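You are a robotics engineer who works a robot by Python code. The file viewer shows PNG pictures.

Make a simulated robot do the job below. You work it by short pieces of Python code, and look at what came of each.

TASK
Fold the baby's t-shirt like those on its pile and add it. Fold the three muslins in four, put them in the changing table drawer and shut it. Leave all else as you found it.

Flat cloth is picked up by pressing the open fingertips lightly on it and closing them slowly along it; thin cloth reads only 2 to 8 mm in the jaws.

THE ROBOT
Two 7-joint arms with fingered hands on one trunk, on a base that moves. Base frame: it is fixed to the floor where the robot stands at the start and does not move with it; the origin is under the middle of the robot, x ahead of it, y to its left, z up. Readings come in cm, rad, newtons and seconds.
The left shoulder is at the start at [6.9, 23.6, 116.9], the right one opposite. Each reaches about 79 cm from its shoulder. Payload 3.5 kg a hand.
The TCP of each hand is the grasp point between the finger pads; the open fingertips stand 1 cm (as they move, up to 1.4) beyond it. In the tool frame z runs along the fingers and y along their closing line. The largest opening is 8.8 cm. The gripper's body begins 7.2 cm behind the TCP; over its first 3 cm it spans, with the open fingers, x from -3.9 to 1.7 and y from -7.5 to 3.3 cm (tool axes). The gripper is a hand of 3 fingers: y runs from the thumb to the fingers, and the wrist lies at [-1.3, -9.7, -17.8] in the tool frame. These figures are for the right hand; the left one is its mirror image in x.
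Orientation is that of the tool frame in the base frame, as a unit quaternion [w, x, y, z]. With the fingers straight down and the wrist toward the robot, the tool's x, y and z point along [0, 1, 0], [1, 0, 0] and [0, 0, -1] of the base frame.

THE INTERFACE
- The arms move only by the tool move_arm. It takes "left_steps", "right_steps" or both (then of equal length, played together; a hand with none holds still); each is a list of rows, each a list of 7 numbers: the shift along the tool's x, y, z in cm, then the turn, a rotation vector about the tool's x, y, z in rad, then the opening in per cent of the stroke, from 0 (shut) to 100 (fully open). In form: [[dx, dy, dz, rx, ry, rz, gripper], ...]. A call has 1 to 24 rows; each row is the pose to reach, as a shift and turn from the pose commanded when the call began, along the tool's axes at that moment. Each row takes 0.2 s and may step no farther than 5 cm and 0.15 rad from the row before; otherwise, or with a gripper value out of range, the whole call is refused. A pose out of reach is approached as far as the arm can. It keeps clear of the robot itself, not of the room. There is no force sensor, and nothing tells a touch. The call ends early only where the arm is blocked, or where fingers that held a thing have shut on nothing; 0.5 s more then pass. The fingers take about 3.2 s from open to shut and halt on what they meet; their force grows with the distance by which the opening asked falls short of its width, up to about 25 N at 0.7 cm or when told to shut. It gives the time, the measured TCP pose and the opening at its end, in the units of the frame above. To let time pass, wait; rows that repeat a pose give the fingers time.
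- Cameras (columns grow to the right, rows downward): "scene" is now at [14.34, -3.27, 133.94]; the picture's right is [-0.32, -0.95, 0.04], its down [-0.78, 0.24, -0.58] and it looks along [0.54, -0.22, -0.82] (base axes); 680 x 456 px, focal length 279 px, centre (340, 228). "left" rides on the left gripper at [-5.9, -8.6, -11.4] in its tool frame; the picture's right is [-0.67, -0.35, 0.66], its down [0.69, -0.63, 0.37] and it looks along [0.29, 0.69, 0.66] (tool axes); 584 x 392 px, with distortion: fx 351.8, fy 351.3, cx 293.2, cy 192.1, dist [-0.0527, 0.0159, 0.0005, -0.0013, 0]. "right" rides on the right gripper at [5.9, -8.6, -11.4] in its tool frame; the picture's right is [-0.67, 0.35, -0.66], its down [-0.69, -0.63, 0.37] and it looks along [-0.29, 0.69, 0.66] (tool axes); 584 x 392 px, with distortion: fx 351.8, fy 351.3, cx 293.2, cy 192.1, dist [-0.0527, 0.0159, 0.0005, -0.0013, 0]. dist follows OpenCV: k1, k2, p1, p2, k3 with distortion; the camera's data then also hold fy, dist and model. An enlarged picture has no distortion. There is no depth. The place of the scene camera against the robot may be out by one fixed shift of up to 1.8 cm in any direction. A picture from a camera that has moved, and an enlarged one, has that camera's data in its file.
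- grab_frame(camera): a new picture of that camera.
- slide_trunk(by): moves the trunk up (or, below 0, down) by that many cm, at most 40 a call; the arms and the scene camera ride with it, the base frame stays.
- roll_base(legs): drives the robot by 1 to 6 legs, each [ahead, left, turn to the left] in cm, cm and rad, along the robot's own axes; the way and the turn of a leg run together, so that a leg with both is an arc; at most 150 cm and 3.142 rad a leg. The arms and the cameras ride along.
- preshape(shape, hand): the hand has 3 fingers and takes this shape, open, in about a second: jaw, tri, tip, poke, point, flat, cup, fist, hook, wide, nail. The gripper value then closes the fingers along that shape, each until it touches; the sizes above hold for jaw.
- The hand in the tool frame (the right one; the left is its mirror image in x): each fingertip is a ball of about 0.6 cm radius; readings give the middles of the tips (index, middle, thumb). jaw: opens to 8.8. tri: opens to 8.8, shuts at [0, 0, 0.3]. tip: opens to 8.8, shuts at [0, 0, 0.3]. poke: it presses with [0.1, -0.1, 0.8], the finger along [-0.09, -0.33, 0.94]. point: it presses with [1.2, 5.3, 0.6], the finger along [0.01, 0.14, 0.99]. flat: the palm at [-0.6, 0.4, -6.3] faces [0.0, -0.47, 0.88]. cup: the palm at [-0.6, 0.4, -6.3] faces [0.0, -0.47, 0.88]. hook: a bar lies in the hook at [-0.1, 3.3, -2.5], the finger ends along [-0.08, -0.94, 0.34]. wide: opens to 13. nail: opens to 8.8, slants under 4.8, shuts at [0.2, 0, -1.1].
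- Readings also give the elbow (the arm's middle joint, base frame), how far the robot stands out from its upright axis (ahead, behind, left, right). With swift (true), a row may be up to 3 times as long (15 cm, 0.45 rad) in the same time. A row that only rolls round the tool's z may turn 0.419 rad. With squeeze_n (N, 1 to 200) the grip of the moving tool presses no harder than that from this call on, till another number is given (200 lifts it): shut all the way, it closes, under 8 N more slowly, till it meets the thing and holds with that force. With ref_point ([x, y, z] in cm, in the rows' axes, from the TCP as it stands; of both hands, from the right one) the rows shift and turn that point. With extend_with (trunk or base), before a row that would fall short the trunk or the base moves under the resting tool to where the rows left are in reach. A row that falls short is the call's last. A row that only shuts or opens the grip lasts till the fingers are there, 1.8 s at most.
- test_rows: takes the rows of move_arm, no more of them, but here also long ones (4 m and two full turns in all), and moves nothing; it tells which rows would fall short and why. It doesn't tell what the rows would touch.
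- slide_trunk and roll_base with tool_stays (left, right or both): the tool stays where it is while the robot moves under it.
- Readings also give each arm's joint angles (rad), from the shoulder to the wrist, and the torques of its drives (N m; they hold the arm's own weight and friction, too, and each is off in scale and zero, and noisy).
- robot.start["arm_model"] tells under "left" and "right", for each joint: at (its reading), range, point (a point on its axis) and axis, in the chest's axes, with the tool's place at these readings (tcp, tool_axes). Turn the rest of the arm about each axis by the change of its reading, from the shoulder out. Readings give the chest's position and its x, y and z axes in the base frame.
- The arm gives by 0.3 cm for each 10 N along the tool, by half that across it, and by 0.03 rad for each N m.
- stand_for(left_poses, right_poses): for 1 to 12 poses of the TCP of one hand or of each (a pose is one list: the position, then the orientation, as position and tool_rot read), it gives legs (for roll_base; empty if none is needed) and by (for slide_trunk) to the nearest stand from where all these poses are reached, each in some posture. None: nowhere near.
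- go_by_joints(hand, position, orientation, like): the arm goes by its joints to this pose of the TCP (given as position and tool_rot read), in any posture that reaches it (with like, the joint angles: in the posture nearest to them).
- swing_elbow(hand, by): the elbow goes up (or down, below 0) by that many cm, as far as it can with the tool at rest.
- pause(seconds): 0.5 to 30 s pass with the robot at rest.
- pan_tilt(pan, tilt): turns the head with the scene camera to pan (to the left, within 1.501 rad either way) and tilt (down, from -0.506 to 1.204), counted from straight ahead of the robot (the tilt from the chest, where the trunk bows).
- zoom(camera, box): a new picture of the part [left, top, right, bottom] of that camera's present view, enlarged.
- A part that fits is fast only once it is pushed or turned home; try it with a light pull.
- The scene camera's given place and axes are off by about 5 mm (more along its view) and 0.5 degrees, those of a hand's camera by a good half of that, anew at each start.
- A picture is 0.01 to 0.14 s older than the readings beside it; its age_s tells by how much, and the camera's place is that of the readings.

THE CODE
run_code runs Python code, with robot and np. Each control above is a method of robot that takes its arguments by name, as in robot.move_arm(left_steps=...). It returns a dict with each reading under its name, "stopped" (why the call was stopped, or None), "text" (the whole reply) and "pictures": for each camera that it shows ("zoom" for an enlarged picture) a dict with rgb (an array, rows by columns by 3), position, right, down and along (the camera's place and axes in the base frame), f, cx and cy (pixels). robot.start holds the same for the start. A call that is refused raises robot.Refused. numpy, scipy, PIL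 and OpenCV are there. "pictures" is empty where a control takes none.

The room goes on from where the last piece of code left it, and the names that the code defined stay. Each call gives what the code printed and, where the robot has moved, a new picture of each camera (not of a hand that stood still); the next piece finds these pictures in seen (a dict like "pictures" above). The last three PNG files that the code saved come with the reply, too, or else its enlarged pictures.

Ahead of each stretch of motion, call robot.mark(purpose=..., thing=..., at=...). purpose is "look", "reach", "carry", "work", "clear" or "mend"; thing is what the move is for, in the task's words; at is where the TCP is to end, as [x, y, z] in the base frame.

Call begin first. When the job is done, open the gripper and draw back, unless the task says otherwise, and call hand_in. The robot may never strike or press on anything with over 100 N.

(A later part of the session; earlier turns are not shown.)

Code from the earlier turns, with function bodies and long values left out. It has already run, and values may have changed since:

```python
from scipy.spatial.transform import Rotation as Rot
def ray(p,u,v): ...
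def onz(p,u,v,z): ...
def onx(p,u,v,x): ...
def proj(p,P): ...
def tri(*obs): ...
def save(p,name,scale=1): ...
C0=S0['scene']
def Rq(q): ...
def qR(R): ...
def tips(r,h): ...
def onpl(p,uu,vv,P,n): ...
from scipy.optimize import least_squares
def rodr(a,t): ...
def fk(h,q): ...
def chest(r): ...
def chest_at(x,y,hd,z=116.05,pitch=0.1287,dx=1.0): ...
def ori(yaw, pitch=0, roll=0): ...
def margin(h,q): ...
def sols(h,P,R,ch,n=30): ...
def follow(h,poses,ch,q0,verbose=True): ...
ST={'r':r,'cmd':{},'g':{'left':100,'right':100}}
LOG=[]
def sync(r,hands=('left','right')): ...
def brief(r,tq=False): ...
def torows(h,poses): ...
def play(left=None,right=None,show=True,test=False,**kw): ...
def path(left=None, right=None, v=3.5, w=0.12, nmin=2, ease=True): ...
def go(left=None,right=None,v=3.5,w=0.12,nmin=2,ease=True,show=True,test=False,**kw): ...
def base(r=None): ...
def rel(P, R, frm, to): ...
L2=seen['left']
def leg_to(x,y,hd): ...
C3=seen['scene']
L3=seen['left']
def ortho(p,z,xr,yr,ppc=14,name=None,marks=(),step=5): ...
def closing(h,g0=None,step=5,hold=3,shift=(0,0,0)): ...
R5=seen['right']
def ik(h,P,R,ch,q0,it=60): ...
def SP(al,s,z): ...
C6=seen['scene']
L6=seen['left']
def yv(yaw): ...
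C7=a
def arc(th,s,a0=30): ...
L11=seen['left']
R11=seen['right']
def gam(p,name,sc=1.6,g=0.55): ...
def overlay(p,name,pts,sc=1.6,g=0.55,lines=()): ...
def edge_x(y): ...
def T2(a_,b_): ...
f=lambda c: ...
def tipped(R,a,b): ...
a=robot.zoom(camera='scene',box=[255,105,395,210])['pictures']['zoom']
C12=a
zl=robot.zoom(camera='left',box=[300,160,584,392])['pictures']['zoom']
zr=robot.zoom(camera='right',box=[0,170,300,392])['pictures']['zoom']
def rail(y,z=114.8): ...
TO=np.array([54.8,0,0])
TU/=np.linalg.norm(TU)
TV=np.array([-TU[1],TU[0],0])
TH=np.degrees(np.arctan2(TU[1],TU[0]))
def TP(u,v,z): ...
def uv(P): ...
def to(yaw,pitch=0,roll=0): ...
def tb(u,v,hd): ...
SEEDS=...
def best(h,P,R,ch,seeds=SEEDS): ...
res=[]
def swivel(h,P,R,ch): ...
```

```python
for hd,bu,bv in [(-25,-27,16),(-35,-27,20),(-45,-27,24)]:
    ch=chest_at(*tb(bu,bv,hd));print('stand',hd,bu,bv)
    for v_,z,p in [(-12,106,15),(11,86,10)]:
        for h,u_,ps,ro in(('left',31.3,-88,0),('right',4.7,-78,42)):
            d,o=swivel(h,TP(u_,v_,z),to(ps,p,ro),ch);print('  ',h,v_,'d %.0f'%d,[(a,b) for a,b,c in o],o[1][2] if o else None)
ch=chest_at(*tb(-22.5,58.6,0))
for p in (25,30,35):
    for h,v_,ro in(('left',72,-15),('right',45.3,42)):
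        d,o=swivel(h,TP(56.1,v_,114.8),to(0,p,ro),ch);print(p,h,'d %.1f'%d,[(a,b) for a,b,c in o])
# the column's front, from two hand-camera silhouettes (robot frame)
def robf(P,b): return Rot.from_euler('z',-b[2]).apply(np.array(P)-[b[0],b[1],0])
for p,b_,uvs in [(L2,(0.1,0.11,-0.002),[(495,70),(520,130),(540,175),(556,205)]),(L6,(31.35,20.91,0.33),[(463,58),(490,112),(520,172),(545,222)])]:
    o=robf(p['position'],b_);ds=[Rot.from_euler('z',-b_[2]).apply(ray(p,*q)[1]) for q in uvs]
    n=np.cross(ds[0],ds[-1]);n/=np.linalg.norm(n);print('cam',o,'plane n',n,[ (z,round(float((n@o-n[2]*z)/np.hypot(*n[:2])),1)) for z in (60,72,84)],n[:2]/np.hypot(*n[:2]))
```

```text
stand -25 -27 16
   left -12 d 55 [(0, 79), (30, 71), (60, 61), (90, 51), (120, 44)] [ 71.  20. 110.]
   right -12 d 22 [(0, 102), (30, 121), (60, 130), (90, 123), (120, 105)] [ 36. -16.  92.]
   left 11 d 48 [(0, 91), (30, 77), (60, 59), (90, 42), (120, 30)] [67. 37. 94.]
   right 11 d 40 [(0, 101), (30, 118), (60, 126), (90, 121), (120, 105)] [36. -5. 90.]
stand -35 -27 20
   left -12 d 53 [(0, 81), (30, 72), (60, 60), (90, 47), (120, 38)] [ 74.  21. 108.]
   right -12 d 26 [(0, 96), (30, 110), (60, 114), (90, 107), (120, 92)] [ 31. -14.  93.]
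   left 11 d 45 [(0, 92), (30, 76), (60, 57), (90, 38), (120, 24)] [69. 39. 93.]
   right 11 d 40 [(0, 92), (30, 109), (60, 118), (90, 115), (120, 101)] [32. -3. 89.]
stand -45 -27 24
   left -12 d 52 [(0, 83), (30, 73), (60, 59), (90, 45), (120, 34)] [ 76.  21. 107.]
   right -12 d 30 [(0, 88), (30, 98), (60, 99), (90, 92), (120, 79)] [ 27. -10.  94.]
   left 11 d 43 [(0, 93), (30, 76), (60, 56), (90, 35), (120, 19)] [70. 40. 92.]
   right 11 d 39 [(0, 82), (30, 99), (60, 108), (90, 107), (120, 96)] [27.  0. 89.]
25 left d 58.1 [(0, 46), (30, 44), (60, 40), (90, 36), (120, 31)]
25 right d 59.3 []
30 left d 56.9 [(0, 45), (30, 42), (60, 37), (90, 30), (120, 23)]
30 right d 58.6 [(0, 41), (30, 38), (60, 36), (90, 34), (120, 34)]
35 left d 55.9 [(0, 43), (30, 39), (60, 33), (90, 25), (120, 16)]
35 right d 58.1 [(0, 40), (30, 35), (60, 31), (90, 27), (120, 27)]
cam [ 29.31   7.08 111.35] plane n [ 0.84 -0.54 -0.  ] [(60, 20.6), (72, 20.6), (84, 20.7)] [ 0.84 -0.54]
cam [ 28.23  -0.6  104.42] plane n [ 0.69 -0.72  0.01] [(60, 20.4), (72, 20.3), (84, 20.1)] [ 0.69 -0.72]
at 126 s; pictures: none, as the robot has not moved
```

```python
BP=tb(-22.6,58.6,0);print(BP)
RLr=to(-4,30,-12);RRr=to(4,30,20)
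Pl,Rl=rel(TP(44,72,120),RLr,BP,base());Pr,Rr=rel(TP(44,45.3,120),RRr,BP,base())
sync(ST['r'])
robot.mark(purpose='reach',thing='the pink muslin',at=[float(x) for x in TP(44,45.3,120)])
pl=path(left=[(Pl,Rl,52)],right=[(Pr,Rr,52)],v=3.6)
play(**pl,test=True)
r=play(**pl)
r=robot.pan_tilt(pan=0.0,tilt=0.5)
r=robot.roll_base(legs=[leg_to(*BP)]);sync(r);brief(r);print(uv(base()))
```

```text
(38.17320783360312, 60.5662429266951, -0.10016616488792512)
left hand would fall short: row 8, 9, 10 (row 8: joint 3, 5 at its end (1 is at the shoulder); short by 2.3 cm and 0.052 rad; another posture of the arm reaches the last pose; with extend_with the robot looks for a place from which the rows are in reach)
left fingertips at the last pose, as now bent (base frame): [[88.3, 56.0, 121.2], [88.6, 57.4, 120.9], [83.9, 57.2, 118.6]]
right fingertips at the last pose, as now bent (base frame): [[86.9, 30.8, 121.1], [87.2, 29.5, 120.7], [82.5, 30.2, 118.5]]
t: 128.3
left_position: [81.63, 58.13, 115.06]
left_tool_rot: [0.291, 0.771, 0.562, 0.076]
left_grip_width: 4.33
left_shape: jaw
left_fingertips: [[-0.52, 2.83, 0.33], [1.02, 2.8, 0.41], [-0.05, -2.91, 0.2]]
left_joint angles: [2.545, 0.988, -2.56, 1.848, 2.882, 0.403, -0.363]
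left_joint torques: [12.48, -0.35, 3.23, -3.54, -0.16, 0.25, 0.18]
left_elbow: [45.3, 80.8, 139.8]
left hand out of reach, approached as far as the arm can: row 8 (row 8: joint 3, 5 at its end (1 is at the shoulder); short by 2.3 cm and 0.052 rad)
right_position: [81.69, 31.0, 116.73]
right_tool_rot: [0.055, 0.607, 0.73, 0.31]
right_grip_width: 4.41
right_shape: jaw
right_fingertips: [[0.49, 2.81, 0.3], [-0.87, 2.81, 0.32], [0.01, -2.93, 0.19]]
right_joint angles: [2.51, 1.007, -2.503, 1.763, 2.875, 0.3, -0.25]
right_joint torques: [12.49, 0.87, 4.07, -3.7, 0.01, 0.34, 0.02]
right_elbow: [42.3, 11.2, 139.1]
left joints allow a turn about the tool's z of: [0.524, 0.0]
right joints allow a turn about the tool's z of: [0.0, -2.269]
trunk travel left (down, up): [-23.8, 21.7]
robot x, y, heading: [18.86, 47.06, -0.053]
stands out: [68.0, 26.0, 42.0, 42.0]
chest position: [20.04, 47.49, 115.89]
chest axes: [[0.9902, -0.0495, -0.1309], [0.0499, 0.9988, -0.0002], [0.1307, -0.0063, 0.9914]]
head pan, tilt: [0.0, 0.949]
t 128.3 stopped None base [18.86, 47.06, -0.053] chest [20.04, 47.49, 115.89] out [68.0, 26.0, 42.0, 42.0]
  l [ 81.63  58.13 115.06] err [-4.45  1.22 -4.94] 0.147 w 4.33 el [45.3, 80.8, 139.8] q [ 2.54  0.99 -2.56  1.85  2.88  0.4  -0.36] tips [[-0.52, 2.83, 0.33], [1.02, 2.8, 0.41], [-0.05, -2.91, 0.2]]
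  r [ 81.69  31.   116.73] err [-2.97  0.75 -3.27] 0.073 w 4.41 el [42.3, 11.2, 139.1] q [ 2.51  1.01 -2.5   1.76  2.88  0.3  -0.25] tips [[0.49, 2.81, 0.3], [-0.87, 2.81, 0.32], [0.01, -2.93, 0.19]]
Traceback (most recent call last):
  File "code65", line 9, in <module>
    r=play(**pl)
  File "code10", line 31, in play
    print(r['text']);brief(r);sync(r);raise RuntimeError('stopped')
                                      ^^^^^^^^^^^^^^^^^^^^^^^^^^^^^
RuntimeError: stopped
at 128 s; pictures: scene, right, left
```

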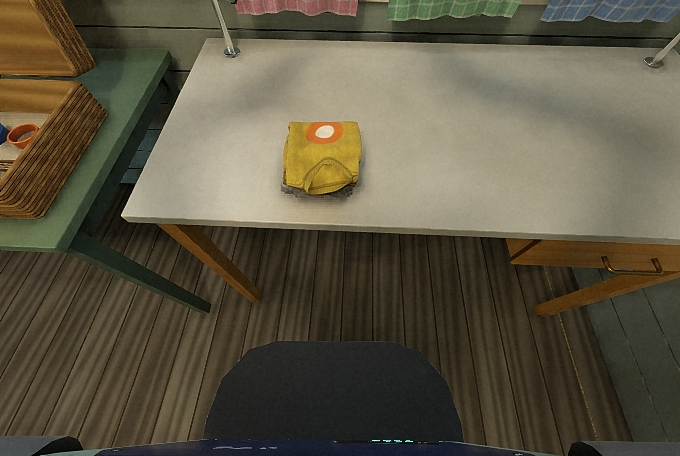

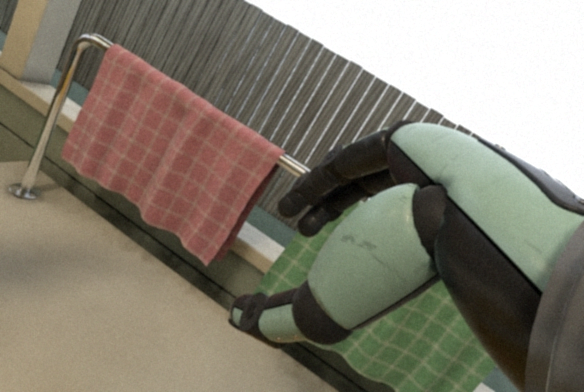

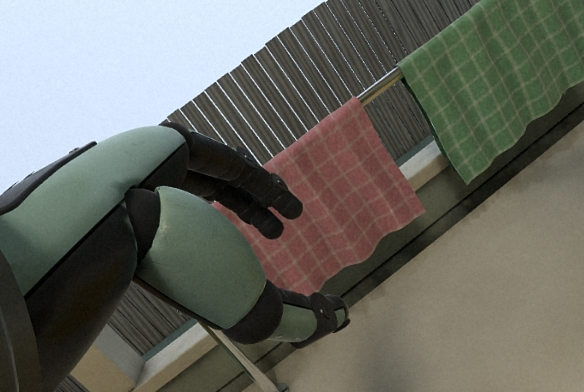

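```python
_play=play
def play(left=None,right=None,show=True,test=False,**kw):
    if not test:
        n=len(left if left is not None else right);st=int(np.ceil(n/24));idx=list(range(n-1,-1,-st))[::-1]
        args={h+'_steps':torows(h,[ps[i] for i in idx]) for h,ps in(('left',left),('right',right)) if ps is not None}
        t=robot.test_rows(**args)['text']
        if 'every row is in reach' not in t: print(t);raise RuntimeError('test failed, nothing moved')
    return _play(left,right,show,test,**kw)
r=ST['r'];ch=chest(r);Q={}
for h,P,R in(('left',Pl,RLr),('right',Pr,RRr)):
    R_=Rl if h=='left' else Rr
    q,e,el,w=ik(h,P,R_,ch,[1.3,0.7,-0.7,1.5,1.3,-1.2,0.8]);print(h,q,e,el);Q[h]=q
robot.mark(purpose='mend',thing='the pink muslin',at=[float(x) for x in Pl])
r=robot.go_by_joints(hand='left',position=[float(x) for x in Pl],orientation=qR(Rl),like=[float(x) for x in Q['left']]);sync(r)
robot.mark(purpose='mend',thing='the pink muslin',at=[float(x) for x in Pr])
r=robot.go_by_joints(hand='right',position=[float(x) for x in Pr],orientation=qR(Rr),like=[float(x) for x in Q['right']]);sync(r);brief(r)
ST['g']={'left':50,'right':50}
robot.mark(purpose='reach',thing='the pink muslin',at=[float(x) for x in TP(44,45.3,120)])
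r=robot.pan_tilt(pan=0.0,tilt=0.55)
r=robot.roll_base(legs=[leg_to(*BP)]);sync(r);brief(r);print(uv(base()))
```

```text
left [ 1.4   0.83 -0.61  1.58  1.12 -1.37  1.24] 0.004365851947534759 [ 54.6   83.32 115.31]
right [ 1.33  0.88 -0.54  1.58  1.2  -1.23  1.15] 0.0005975848282757279 [ 49.58   6.9  114.2 ]
t 132.9 stopped None base [18.86, 47.06, -0.053] chest [19.98, 47.46, 116.25] out [71.0, 26.0, 47.0, 49.0]
  l [ 86.11  56.86 119.96] err [0. 0. 0.] 0.000 w 4.33 el [52.6, 85.7, 122.4] q [ 1.61  1.02 -1.01  1.61  1.19 -1.13  1.38] tips [[-0.52, 2.83, 0.33], [1.02, 2.8, 0.41], [-0.05, -2.91, 0.2]]
  r [ 84.65  30.17 119.94] err [0. 0. 0.] 0.000 w 4.41 el [47.4, 4.3, 121.1] q [ 1.54  1.08 -0.95  1.61  1.23 -0.97  1.3 ] tips [[0.49, 2.81, 0.3], [-0.87, 2.81, 0.32], [0.01, -2.93, 0.19]]
t 136.6 stopped None base [38.15, 60.83, -0.096] chest [39.31, 60.92, 116.25] out [71.0, 26.0, 47.0, 49.0]
  l [105.76  67.17 119.9 ] err [0. 0. 0.] 0.000 w 4.33 el [73.6, 97.7, 122.3] q [ 1.61  1.02 -1.01  1.61  1.18 -1.12  1.39] tips [[-0.52, 2.83, 0.33], [1.02, 2.8, 0.41], [-0.05, -2.91, 0.2]]
  r [103.07  40.67 119.92] err [0. 0. 0.] 0.000 w 4.41 el [64.5, 16.5, 121.2] q [ 1.54  1.08 -0.95  1.61  1.23 -0.97  1.3 ] tips [[0.49, 2.81, 0.3], [-0.87, 2.81, 0.32], [0.01, -2.93, 0.19]]
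[-22.65  58.86]
at 137 s; pictures: scene, right, left
```

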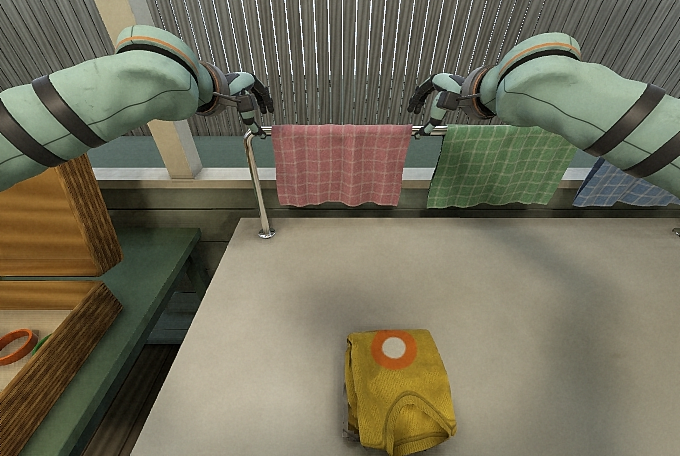

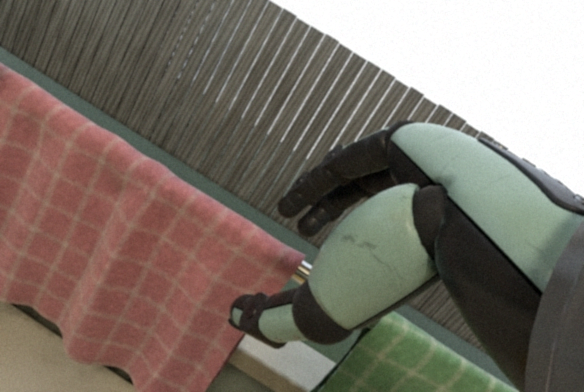

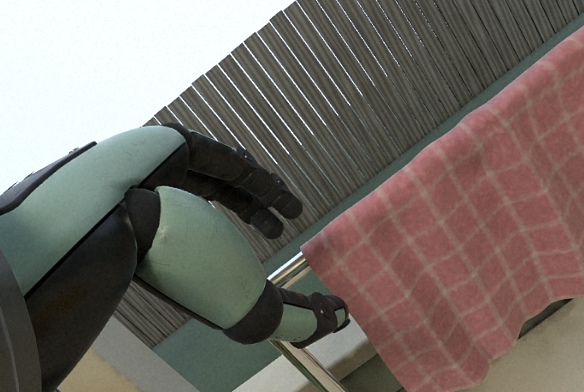

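```python
C13=seen['scene'];L13=seen['left'];R13=seen['right']
pp_=LOG[-1]['pictures'];print(pp_.keys())
def U(X): return np.r_[uv(X),X[2]].round(2)
La,Ra=pp_.get('left'),pp_.get('right')
zl=robot.zoom(camera='left',box=[250,200,370,300])['pictures']['zoom']
zr=robot.zoom(camera='right',box=[240,215,360,315])['pictures']['zoom']
zs=robot.zoom(camera='scene',box=[230,100,460,230])['pictures']['zoom']
X,e=tri((L13,301,246),(C13,273,125));print('L end',U(X),e)
X,e=tri((R13,305,256),(C13,412,125));print('R end',U(X),e)
if La is not None:
    X,e=tri((L13,301,246),(Ra,110,44));print('L end',U(X),e)
    X,e=tri((R13,305,256),(La,357,97));print('R end',U(X),e)
    X,e=tri((Ra,283,149),(La,357,97));print('R end',U(X),e)
    X,e=tri((Ra,206,265),(La,425,212));print('BR',U(X),e)
```

```text
dict_keys([])
L end [ 51.48  73.03 117.27] [0.06, 0.06]
R end [ 56.71  43.14 115.28] [0.35, 0.35]
at 137 s; pictures: 174_zoom.png, 175_zoom.png, 176_zoom.png
```

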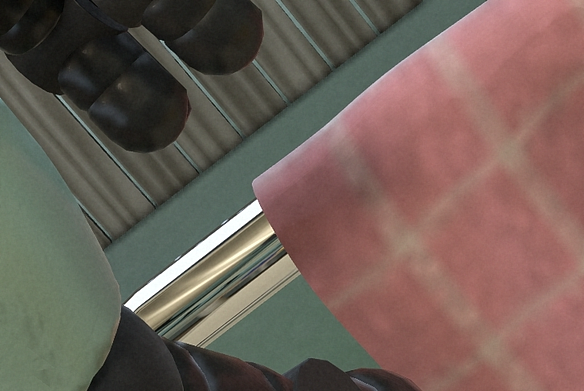

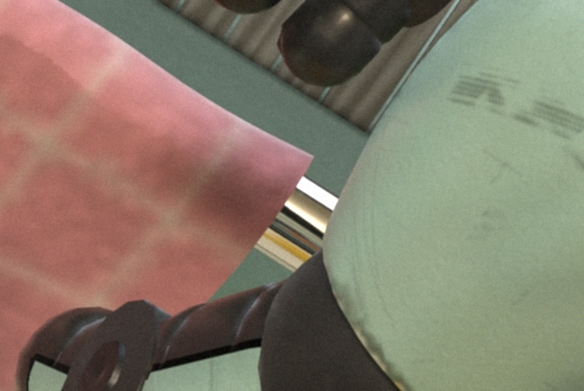

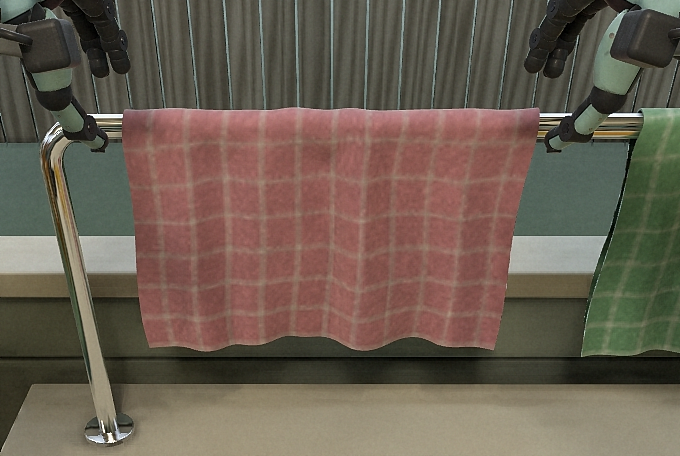

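```python
print('post foot',U(onz(zs,109,429,84.4)),U(onz(C3,657,155,84.4)),U(onz(C6,264,50,84.4)),U(onz(C7 if False else C0,362,75,84.4)),U(onz(R5,261,179,84.4)),U(onz(L3,75,152,84.4)))
def line2(p,a_,b_):
    o,d=ray(p,a_,b_);O2=np.array([uv(o)[0],o[2]]);D=np.array([d[:2]@TU[:2],d[2]]);return O2,D/np.linalg.norm(D)
obs=[(zl,200,245,1),(zl,240,320,-1),(zr,320,186,1),(zr,275,258,-1),(zs,590,114,1),(zs,590,138,-1),(L11,347,239,0),(R11,284,258,0),(L11,378.5,190,0)][:8]
for p,a_,b_,sg in obs:
    O2,D=line2(p,a_,b_);print(O2,sg,[round(float(O2[1]+D[1]*(u_-O2[0])/D[0]),2) for u_ in (55,56,57)])
def f_(x):
    res=[]
    for p,a_,b_,sg in obs:
        O2,D=line2(p,a_,b_);n=np.array([-D[1],D[0]]);res.append((n@(O2-x[:2])-sg*x[2])*(0.4 if p is zs else 1))
    return res
so=least_squares(f_,[56,114.8,0.9]);print(so.x,np.round(so.fun,2))
for p,a_,b_ in [(zl,252,183),(zr,313,157),(zs,123,110),(zs,540,109)]: print(U(onpl(p,a_,b_,TP(so.x[0]+0.2,0,0),TU)))
```

```text
post foot [56.49 80.68 84.4 ] [ 57.59 -40.33  84.4 ] [56.32 81.14 84.4 ] [ 57.34 -40.05  84.4 ] [54.96 80.05 84.4 ] [113.08 -79.42  84.4 ]
[ 30.18 126.33] 1 [115.32, 114.88, 114.44]
[ 30.18 126.33] -1 [113.48, 112.96, 112.44]
[ 30.18 126.58] 1 [115.34, 114.89, 114.43]
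[ 30.18 126.58] -1 [113.49, 112.96, 112.43]
[ -5.93 136.74] 1 [115.86, 115.52, 115.18]
[ -5.93 136.74] -1 [114.09, 113.71, 113.34]
[-19.4  80.5] 0 [114.05, 114.5, 114.95]
[-18.65  79.87] 0 [113.83, 114.29, 114.75]
[ 55.54 114.2    0.85] [-0.04 -0.04 -0.04 -0.04  0.22  0.22  0.09 -0.11]
[ 55.74  73.91 115.39]
[ 55.74  43.03 115.46]
[ 55.74  74.31 115.86]
[ 55.74  43.47 115.97]
at 137 s; pictures: none, as the robot has not moved
```

```python
RU,RZ=55.7,114.15
def railpose(v,R,d): 
    return TP(RU,v,RZ)-R.as_matrix()[:,2]*(0.3+d)
vL,vR=71.6,45.4
robot.mark(purpose='reach',thing='the pink muslin',at=[float(x) for x in railpose(vR,RRr,0)])
r=go(left=[(railpose(vL,RLr,3.0),RLr,50)],right=[(railpose(vR,RRr,3.0),RRr,50)],v=3)
zl2=robot.zoom(camera='left',box=[210,170,400,340])['pictures']['zoom']
zr2=robot.zoom(camera='right',box=[190,170,380,340])['pictures']['zoom']
def railov(p,name,v0,v1):
    o=p['position'];d=np.array([RU-uv(o)[0],RZ-o[2]]);n=np.array([-d[1],d[0]])/np.linalg.norm(d)
    overlay(p,name,[],sc=1.3,g=1,lines=[(TP(RU+n[0]*s_,v0,RZ+n[1]*s_),TP(RU+n[0]*s_,v1,RZ+n[1]*s_)) for s_ in (0.85,-0.85)])
railov(zl2,'a.png',64,80);railov(zr2,'b.png',36,52)
```

```text
t 138.1 stopped None base [38.14, 60.82, -0.096] chest [39.23, 60.87, 116.25] out [81.0, 26.0, 40.0, 42.0]
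  l [115.82  66.57 117.02] err [-0.09 -0.05  0.07] 0.001 w 4.33 el [76.5, 90.4, 120.5] q [ 1.63  0.75 -1.03  1.03  1.2  -0.84  0.96] tips [[-0.52, 2.83, 0.33], [1.02, 2.8, 0.41], [-0.05, -2.91, 0.2]]
  r [113.11  38.42 116.91] err [-0.07 -0.1   0.07] 0.004 w 4.41 el [69.4, 22.99, 119.5] q [ 1.58  0.8  -0.96  1.01  1.38 -0.74  0.77] tips [[0.49, 2.81, 0.3], [-0.87, 2.81, 0.32], [0.01, -2.93, 0.19]]
at 138 s; pictures: scene, right, left, a.png, b.png
```

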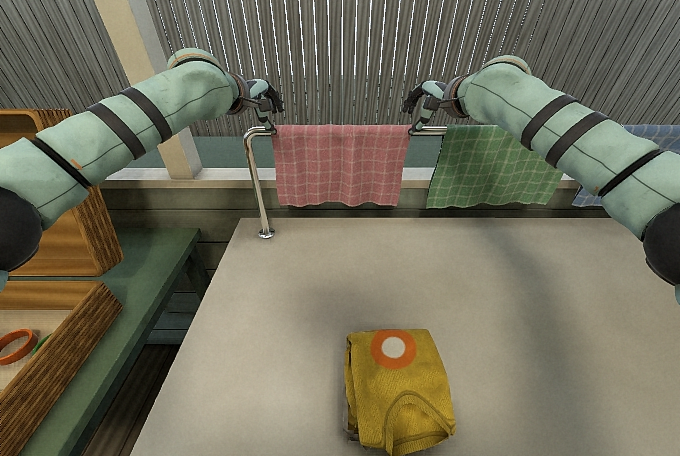

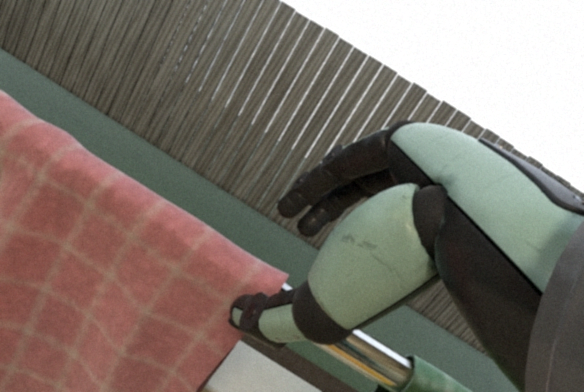

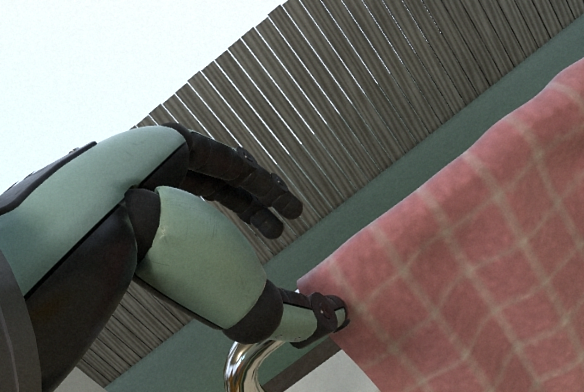

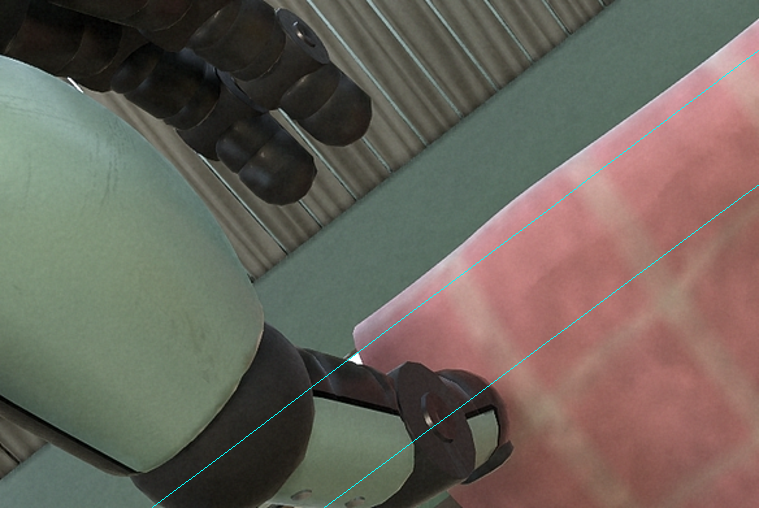

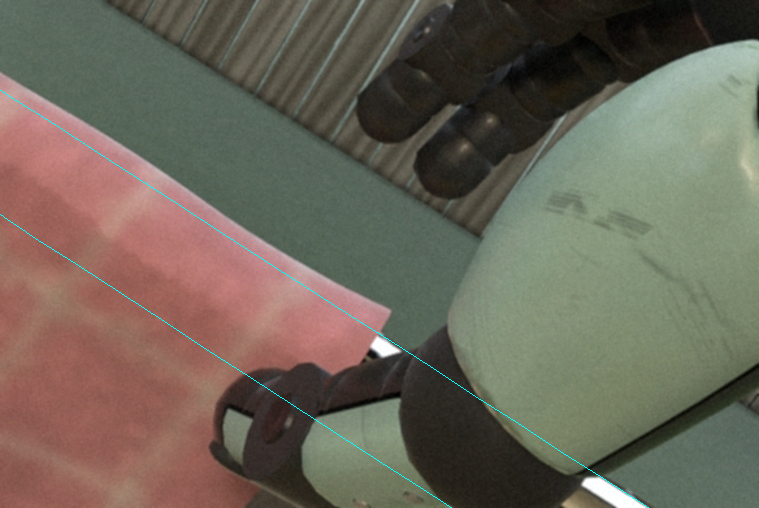

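```python
for a_,b_ in [((zl,252,183),(zl2,353/1.3,329/1.3)),((zr,313,157),(zr2,390/1.3,312/1.3)),((zl,410,243),(zl2,523/1.3,412/1.3)),((zr,172,218),(zr2,222/1.3,390/1.3))]:
    X,e=tri(a_,b_);print(U(X),e)
```

```text
[ 56.98  74.12 114.86] [0.01, 0.01]
[ 56.57  42.96 115.1 ] [0.02, 0.02]
[ 55.53  72.34 112.35] [0.19, 0.19]
[ 55.83  44.72 112.53] [0.02, 0.02]
at 138 s; pictures: none, as the robot has not moved
```

```python
RU,RZ=56.2,113.95
pl=path(left=[(railpose(vL,RLr,-0.1),RLr,38)],right=[(railpose(vR,RRr,-0.1),RRr,38)],v=1.2)
for h in pl: pl[h]+= [(pl[h][-1][0],pl[h][-1][1],0)]
r=play(**pl,squeeze_n=8,show=False);brief(r,True)
def tipsrel(r,h):
    t=tips(r,h);return [np.r_[uv(x)[0]-RU,x[2]-RZ,np.hypot(uv(x)[0]-RU,x[2]-RZ)].round(2) for x in t]
print(tipsrel(r,'left'),tipsrel(r,'right'))
zl2=robot.zoom(camera='left',box=[210,170,400,340])['pictures']['zoom']
zr2=robot.zoom(camera='right',box=[190,170,380,340])['pictures']['zoom']
```

```text
t 141.5 stopped None base [38.15, 60.82, -0.096] chest [39.35, 60.87, 116.25] out [82.0, 26.0, 38.0, 39.0]
  l [117.93  65.68 114.26] err [0.14 0.   0.14] 0.004 w 0.46 el [77.1, 87.8, 119.3] q [ 1.62  0.66 -1.03  0.88  1.19 -0.75  0.87] tips [[-0.53, 0.74, 0.5], [0.82, 0.5, 0.53], [-0.03, -2.14, 0.35]]
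    tq [15.84, 2.55, 2.76, 1.91, 0.18, -0.43, 0.12]
  r [115.21  39.41 114.15] err [ 0.05 -0.08  0.04] 0.003 w 1.01 el [70.6, 25.5, 118.3] q [ 1.57  0.7  -0.96  0.87  1.38 -0.67  0.67] tips [[0.48, 1.14, 0.39], [-0.87, 0.77, 0.51], [0.05, -1.93, 0.32]]
    tq [15.47, 5.16, 4.4, 1.0, 0.1, 0.01, -0.01]
[array([0.83, 0.35, 0.9 ]), array([ 0.87, -0.04,  0.87]), array([-1.64, -1.05,  1.95])] [array([1.01, 0.59, 1.17]), array([ 1.06, -0.09,  1.07]), array([-1.57, -1.01,  1.87])]
at 142 s; pictures: scene, right, left, 184_zoom.png, 185_zoom.png
```

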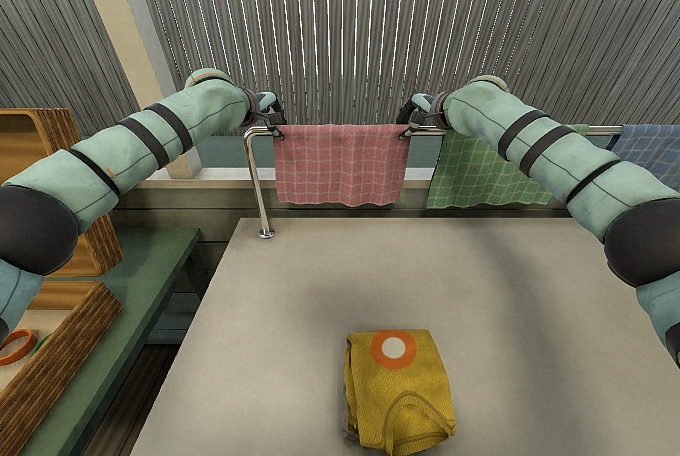

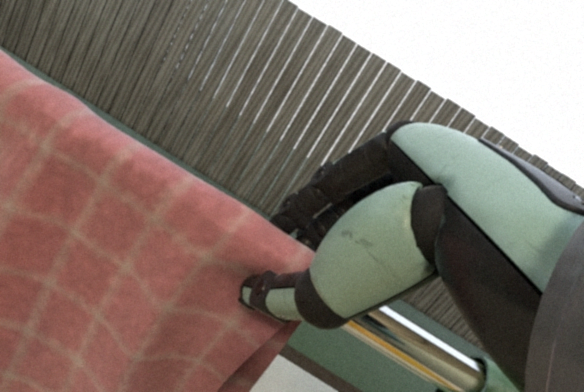

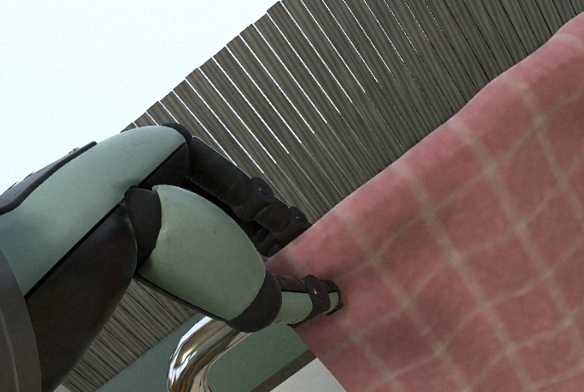

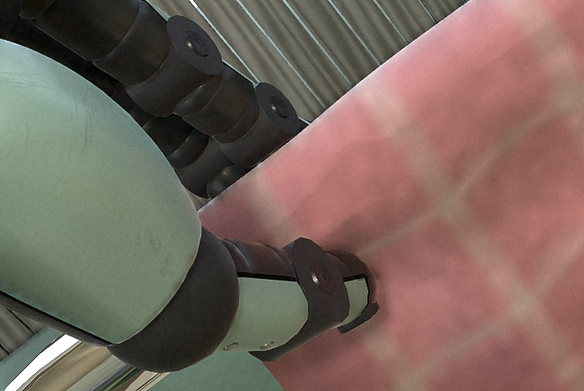

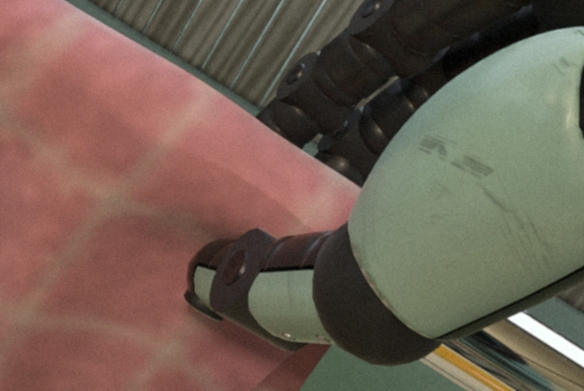

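```python
RU,RZ=55.6,114.2
robot.mark(purpose='work',thing='the pink muslin',at=[float(x) for x in railpose(vR,RRr,2.6)])
def draw(h,dy,n=15,step=0.22):
    P,R=ST['cmd'][h];M=R.as_matrix()
    return [(P-M[:,2]*step*(k+1)+M[:,1]*dy*min(1,(k+1)/6),R,0) for k in range(n)]
r=play(left=draw('left',-0.6),right=draw('right',-0.45),show=False);brief(r,True)
print(tipsrel(r,'left'),tipsrel(r,'right'))
zl2=robot.zoom(camera='left',box=[210,170,400,340])['pictures']['zoom']
zr2=robot.zoom(camera='right',box=[190,170,380,340])['pictures']['zoom']
zs=robot.zoom(camera='scene',box=[230,90,460,230])['pictures']['zoom']
```

```text
t 146.2 stopped None base [38.14, 60.82, -0.096] chest [39.25, 60.88, 116.28] out [79.0, 26.0, 40.0, 42.0]
  l [115.72  66.76 116.72] err [-0.08  0.04  0.11] 0.001 w 0.0 el [76.4, 90.7, 120.5] q [ 1.63  0.77 -1.04  1.05  1.2  -0.83  0.98] tips [[-0.53, -0.11, 0.27], [0.83, -0.11, 0.38], [0.07, -1.31, 0.25]]
    tq [17.5, 4.39, 4.72, 0.24, -0.32, 0.15, 0.17]
  r [113.15  38.38 116.62] err [-0.04 -0.04  0.05] 0.005 w 0.02 el [69.4, 23.01, 119.2] q [ 1.57  0.8  -0.95  1.01  1.37 -0.74  0.78] tips [[0.5, 0.45, 0.31], [-0.9, 0.19, 0.35], [0.08, -1.01, 0.22]]
    tq [16.73, 5.42, 5.81, 0.24, -0.04, 0.25, 0.09]
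[array([-1.72,  2.33,  2.9 ]), array([-1.43,  1.99,  2.46]), array([-2.66,  1.64,  3.13])] [array([-0.97,  2.54,  2.72]), array([-0.85,  1.97,  2.14]), array([-2.17,  1.76,  2.8 ])]
at 147 s; pictures: scene, right, left, 189_zoom.png, 190_zoom.png, 191_zoom.png
```

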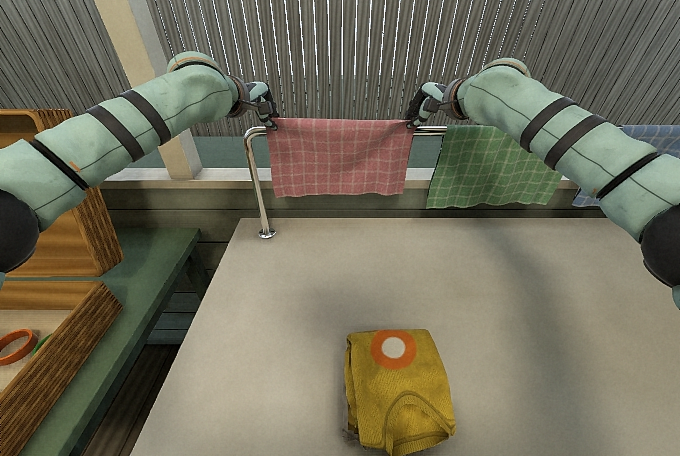

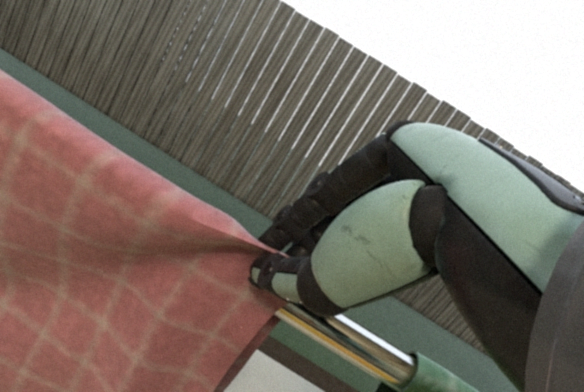

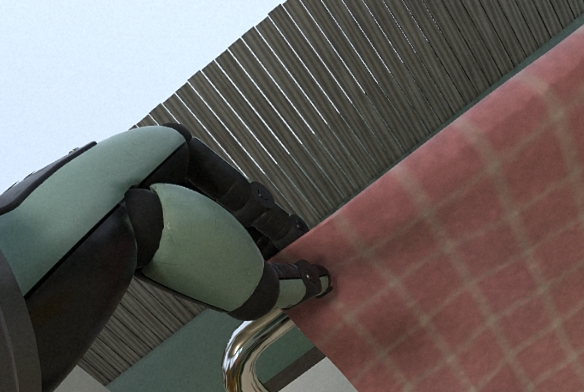

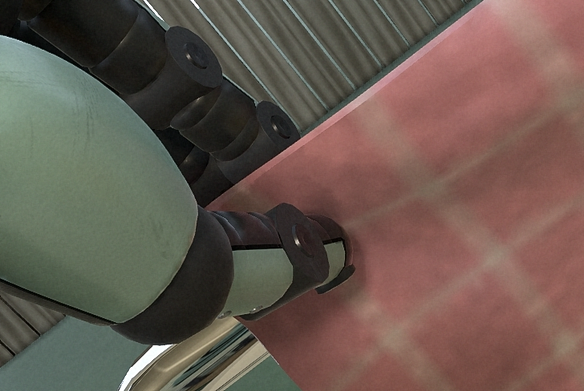

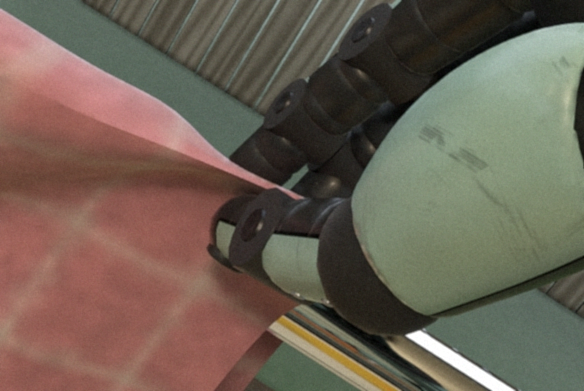

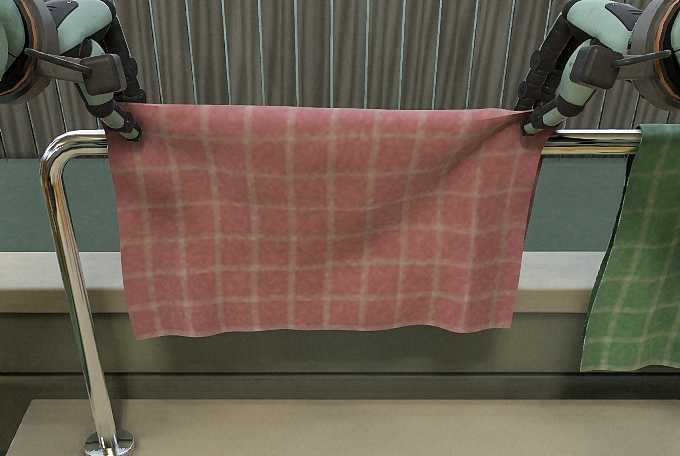

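```python
for h in('left','right'): print(U(ST['cmd'][h][0]))
robot.mark(purpose='carry',thing='the pink muslin',at=[float(x) for x in TP(36,45,124)])
W=[(52.5,122),(50,129),(46.5,135),(41,133),(36,124)]
pl=path(left=[(TP(a_,72.3,z),) for a_,z in W],right=[(TP(a_,44.9,z),) for a_,z in W],v=2.2)
r=play(**pl,squeeze_n=12)
zs=robot.zoom(camera='scene',box=[170,30,520,300])['pictures']['zoom']
```

```text
[ 54.02  72.48 116.61]
[ 54.25  44.06 116.57]
t 151.5 stopped None base [38.14, 60.82, -0.096] chest [39.15, 60.89, 116.2] out [61.0, 26.0, 50.0, 52.0]
  l [ 97.74  68.34 124.05] err [-0.11  0.    0.05] 0.001 w 0.0 el [70.4, 101.2, 125.7] q [ 1.7   1.2  -1.    1.9   1.33 -1.3   1.58] tips [[-0.65, -0.07, 0.22], [1.03, -0.24, 0.26], [-0.15, -1.21, 0.21]]
  r [ 95.09  41.01 124.12] err [-0.02 -0.06  0.12] 0.004 w 0.0 el [60.3, 13.5, 124.7] q [ 1.62  1.27 -0.95  1.9   1.35 -1.1   1.49] tips [[0.47, 0.37, 0.35], [-0.88, 0.13, 0.47], [0.19, -0.96, 0.19]]
at 152 s; pictures: scene, right, left, 195_zoom.png
```

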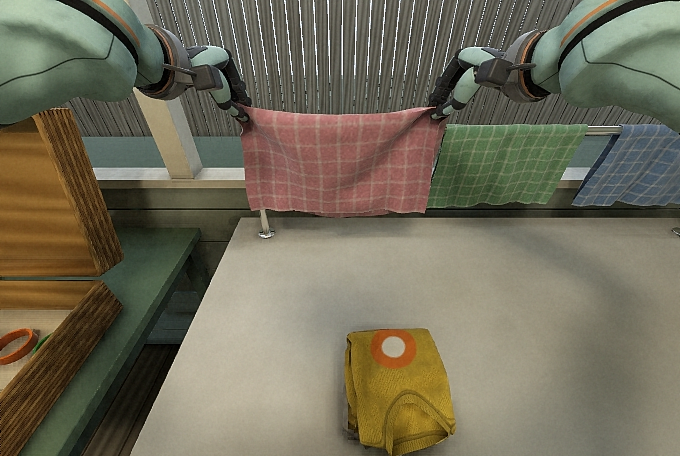

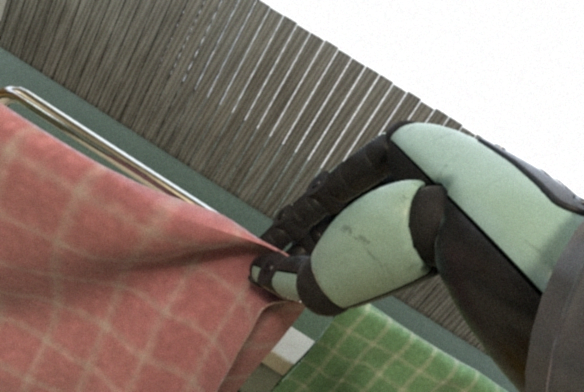

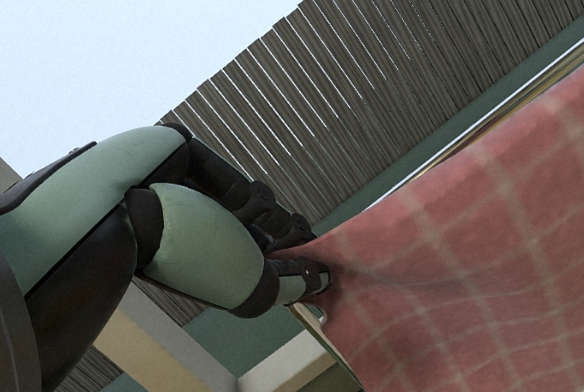

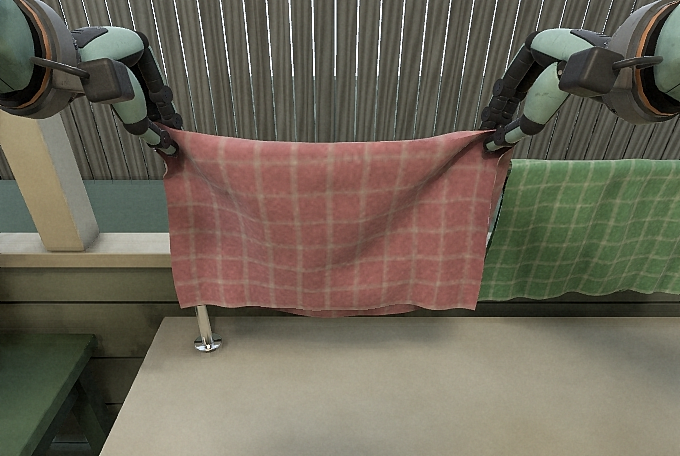

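```python
print([U(onpl(zs,a_,b_,TP(36,0,0),TU)) for a_,b_ in [(181,307),(477,309),(340,316),(165,130),(510,135),(340,142)]])
def layposes(vc,half=13.9,uc=18.0):
    # touch-down far (right), fold ends on the left
    out={'left':[],'right':[]}
    for v_,z,p in [(vc-13,108,25),(vc-9.5,103.5,25),(vc+0.5,94,22),(vc+9,86,18)]:
        out['left'].append((TP(uc+half,v_,z),to(-90,p,0)));out['right'].append((TP(uc-half,v_,z),to(-82,p,20)))
    return out
def trial(B,poses):
    args={}
    for h in poses: args[h+'_steps']=torows(h,[(*rel(P,R,B,base()),0) for P,R in poses[h]])
    return robot.test_rows(**args)['text'].split('\nleft fingertips')[0]
lp=layposes(22)
for st in [(-26,48,-55),(-26,52,-55),(-28,48,-50),(-26,52,-65)]:
    print(st,trial(tb(*st),lp))
    ch=chest_at(*tb(*st))
    for h in lp:
        for P,R in (lp[h][0],lp[h][-1]):
            d,o=swivel(h,P,R,ch);print('   ',h,'d %.0f'%d,[(a_,b_) for a_,b_,c_ in o],robf(P+R.apply([0,-9.7,-17.8]),tb(*st)).round(0))
```

```text
[array([ 36.  ,  75.73, 106.59]), array([ 36.  ,  43.25, 106.39]), array([ 36.  ,  58.28, 105.4 ]), array([ 36.  ,  73.38, 125.07]), array([ 36.  ,  43.97, 124.68]), array([ 36.  ,  58.48, 124.09])]
(-26, 48, -55) right hand would fall short: row 4 (row 4: the arm would meet the robot's body; short by 2.9 cm and 0.017 rad; no clear posture reaches the last pose from here; it does with the base 0.0 cm ahead and 10.0 to the left; it does with the tool turned by [0.105, 0.227, 0.087] rad about the base axes; with extend_with the robot looks for a place from which the rows are in reach)
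    left d 49 [(0, 82), (30, 68), (60, 51), (90, 34), (120, 23)] [ 52.  34. 120.]
    left d 42 [(0, 90), (30, 71), (60, 50), (90, 29), (120, 17)] [ 35.  46. 100.]
    right d 38 [(0, 93), (30, 107), (60, 112), (90, 106), (120, 91)] [ 32.   4. 119.]
    right d 44 [(0, 95), (30, 110), (60, 116), (90, 111), (120, 97)] [16. 16. 99.]
(-26, 52, -55) every row is in reach
    left d 51 [(0, 76), (30, 64), (60, 49), (90, 35), (120, 25)] [ 55.  32. 120.]
    left d 43 [(0, 86), (30, 68), (60, 47), (90, 27), (120, 15)] [ 38.  44. 100.]
    right d 39 [(0, 90), (30, 102), (60, 106), (90, 99), (120, 85)] [ 36.   2. 119.]
    right d 43 [(0, 91), (30, 106), (60, 113), (90, 109), (120, 95)] [19. 14. 99.]
(-28, 48, -50) right hand would fall short: row 4 (row 4: the arm would meet the robot's body; short by 2.9 cm and 0.017 rad; the last pose is in reach with the trunk moved by 5.0 cm; with extend_with the robot looks for a place from which the rows are in reach)
    left d 52 [(0, 77), (30, 65), (60, 51), (90, 37), (120, 29)] [ 56.  31. 120.]
    left d 45 [(0, 87), (30, 70), (60, 50), (90, 31), (120, 21)] [ 40.  44. 100.]
    right d 38 [(0, 94), (30, 108), (60, 114), (90, 108), (120, 92)] [ 34.   3. 119.]
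    right d 45 [(0, 96), (30, 110), (60, 116), (90, 111), (120, 98)] [18. 16. 99.]
(-26, 52, -65) every row is in reach
    left d 48 [(0, 82), (30, 68), (60, 51), (90, 33), (120, 21)] [ 49.  41. 120.]
    left d 41 [(0, 90), (30, 71), (60, 49), (90, 28), (120, 15)] [ 30.  50. 100.]
    right d 42 [(0, 84), (30, 95), (60, 98), (90, 92), (120, 79)] [ 35.   8. 119.]
    right d 45 [(0, 86), (30, 100), (60, 106), (90, 102), (120, 91)] [16. 17. 99.]
at 152 s; pictures: scene
```

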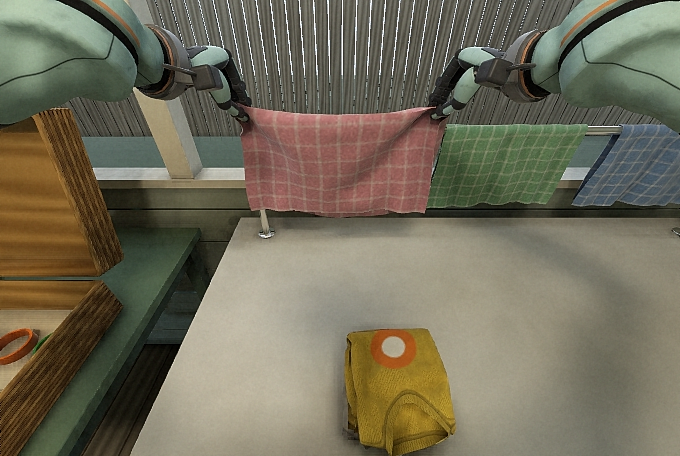

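```python
def laypath(vc,half=13.95,uc=18.0):
    W=[(vc-16.5,107,26),(vc-15,104.2,25),(vc-11.5,101.5,25),(vc-1,93,22),(vc+8,85.9,16)]
    return dict(left=[(TP(uc+half,v_,z),to(-92,p,-6)) for v_,z,p in W],right=[(TP(uc-half,v_,z),to(-83,p,20)) for v_,z,p in W])
robot.mark(purpose='carry',thing='the pink muslin',at=[float(x) for x in TP(4,30,85.9)])
r=robot.roll_base(legs=[leg_to(*tb(-26,53.5,-56))]);sync(r);brief(r);print(uv(base()))
r=robot.pan_tilt(pan=0.3,tilt=0.8)
lp=laypath(22)
pl=path(left=lp['left'][:1],right=lp['right'][:1],v=3,w=0.09)
print([round(float(np.linalg.norm(a[0]-b[0])),1) for a,b in zip(pl['left'],pl['right'])])
```

```text
t 155.4 stopped None base [34.38, 56.31, -1.069] chest [34.86, 55.1, 116.2] out [61.0, 26.0, 50.0, 52.0]
  l [ 74.08  10.89 123.98] err [0. 0. 0.] 0.000 w 0.0 el [85.8, 52.0, 125.7] q [ 1.7   1.2  -1.    1.9   1.33 -1.3   1.58] tips [[-0.65, -0.07, 0.22], [1.03, -0.24, 0.26], [-0.03, -1.29, 0.26]]
  r [ 49.97  -2.29 124.13] err [0. 0. 0.] 0.000 w 0.0 el [7.5, 10.9, 124.7] q [ 1.62  1.27 -0.95  1.9   1.35 -1.1   1.49] tips [[0.47, 0.37, 0.35], [-0.88, 0.13, 0.47], [0.19, -0.96, 0.19]]
[-25.95  53.99]
[27.2, 26.9, 26.6, 26.4, 26.5, 26.7, 27.1, 27.6, 27.9]
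at 157 s; pictures: scene, right, left
```

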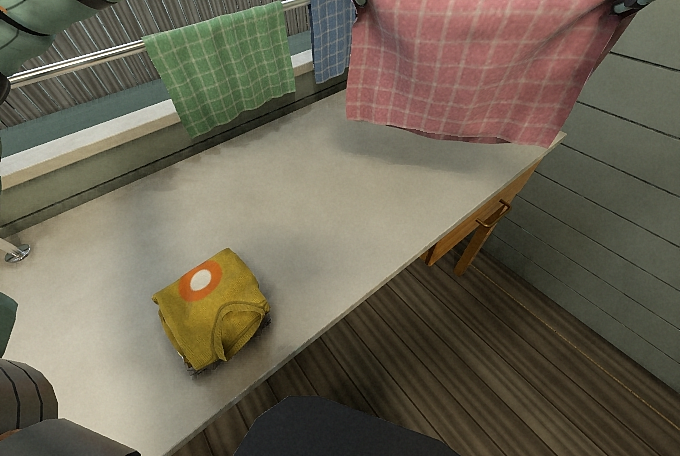

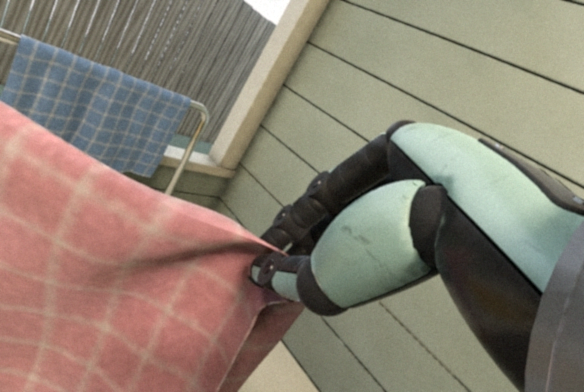

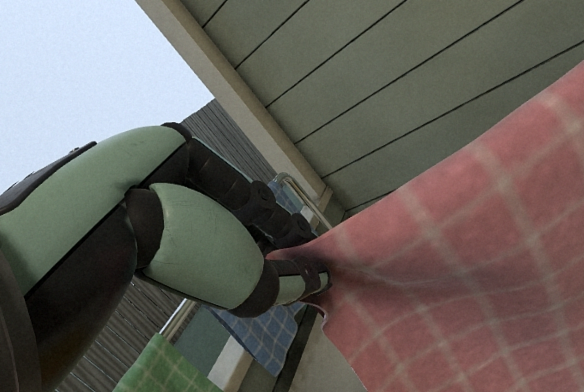

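```python
def midturn(W):
    # extra waypoint that keeps the hands' spacing during the turn
    a=[ST['cmd'][h][0] for h in('left','right')];b=[W[h][0][0] for h in('left','right')]
    m=(a[0]+a[1]+b[0]+b[1])/4;d=(a[0]-a[1])+(b[0]-b[1]);d*=(np.linalg.norm(a[0]-a[1])+np.linalg.norm(b[0]-b[1]))/4/np.linalg.norm(d)
    out={}
    for h,sg in(('left',1),('right',-1)):
        R0_=ST['cmd'][h][1];out[h]=[(m+sg*d,R0_*Rot.from_rotvec((R0_.inv()*W[h][0][1]).as_rotvec()/2))]+W[h]
    return out
W=midturn(lp)
pl=path(left=W['left'][:2],right=W['right'][:2],v=2.6,w=0.08);r=play(**pl,show=False)
pl=path(left=W['left'][2:],right=W['right'][2:],v=2.0);r=play(**pl)
a=robot.zoom(camera='scene',box=[170,110,490,330])['pictures']['zoom'];save(a,'a.png',1.4)
```

```text
t 164.9 stopped None base [34.38, 56.32, -1.067] chest [34.92, 55.31, 116.22] out [56.0, 26.0, 58.0, 31.0]
  l [89.66 26.76 85.97] err [0.07 0.11 0.07] 0.005 w 0.0 el [86.9, 67.1, 108.2] q [ 0.52  1.29 -0.64  1.59  2.15 -0.63 -0.57] tips [[-0.65, -0.07, 0.22], [1.02, -0.43, 0.38], [0.08, -1.12, 0.26]]
  r [61.74 29.45 85.91] err [-0.09  0.01  0.01] 0.003 w 0.0 el [30.4, 28.3, 91.7] q [ 0.76 -0.07 -1.27  1.78  0.6  -2.59  2.88] tips [[0.47, 0.37, 0.35], [-0.88, 0.13, 0.47], [0.19, -0.96, 0.19]]
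at 165 s; pictures: scene, right, left, a.png
```

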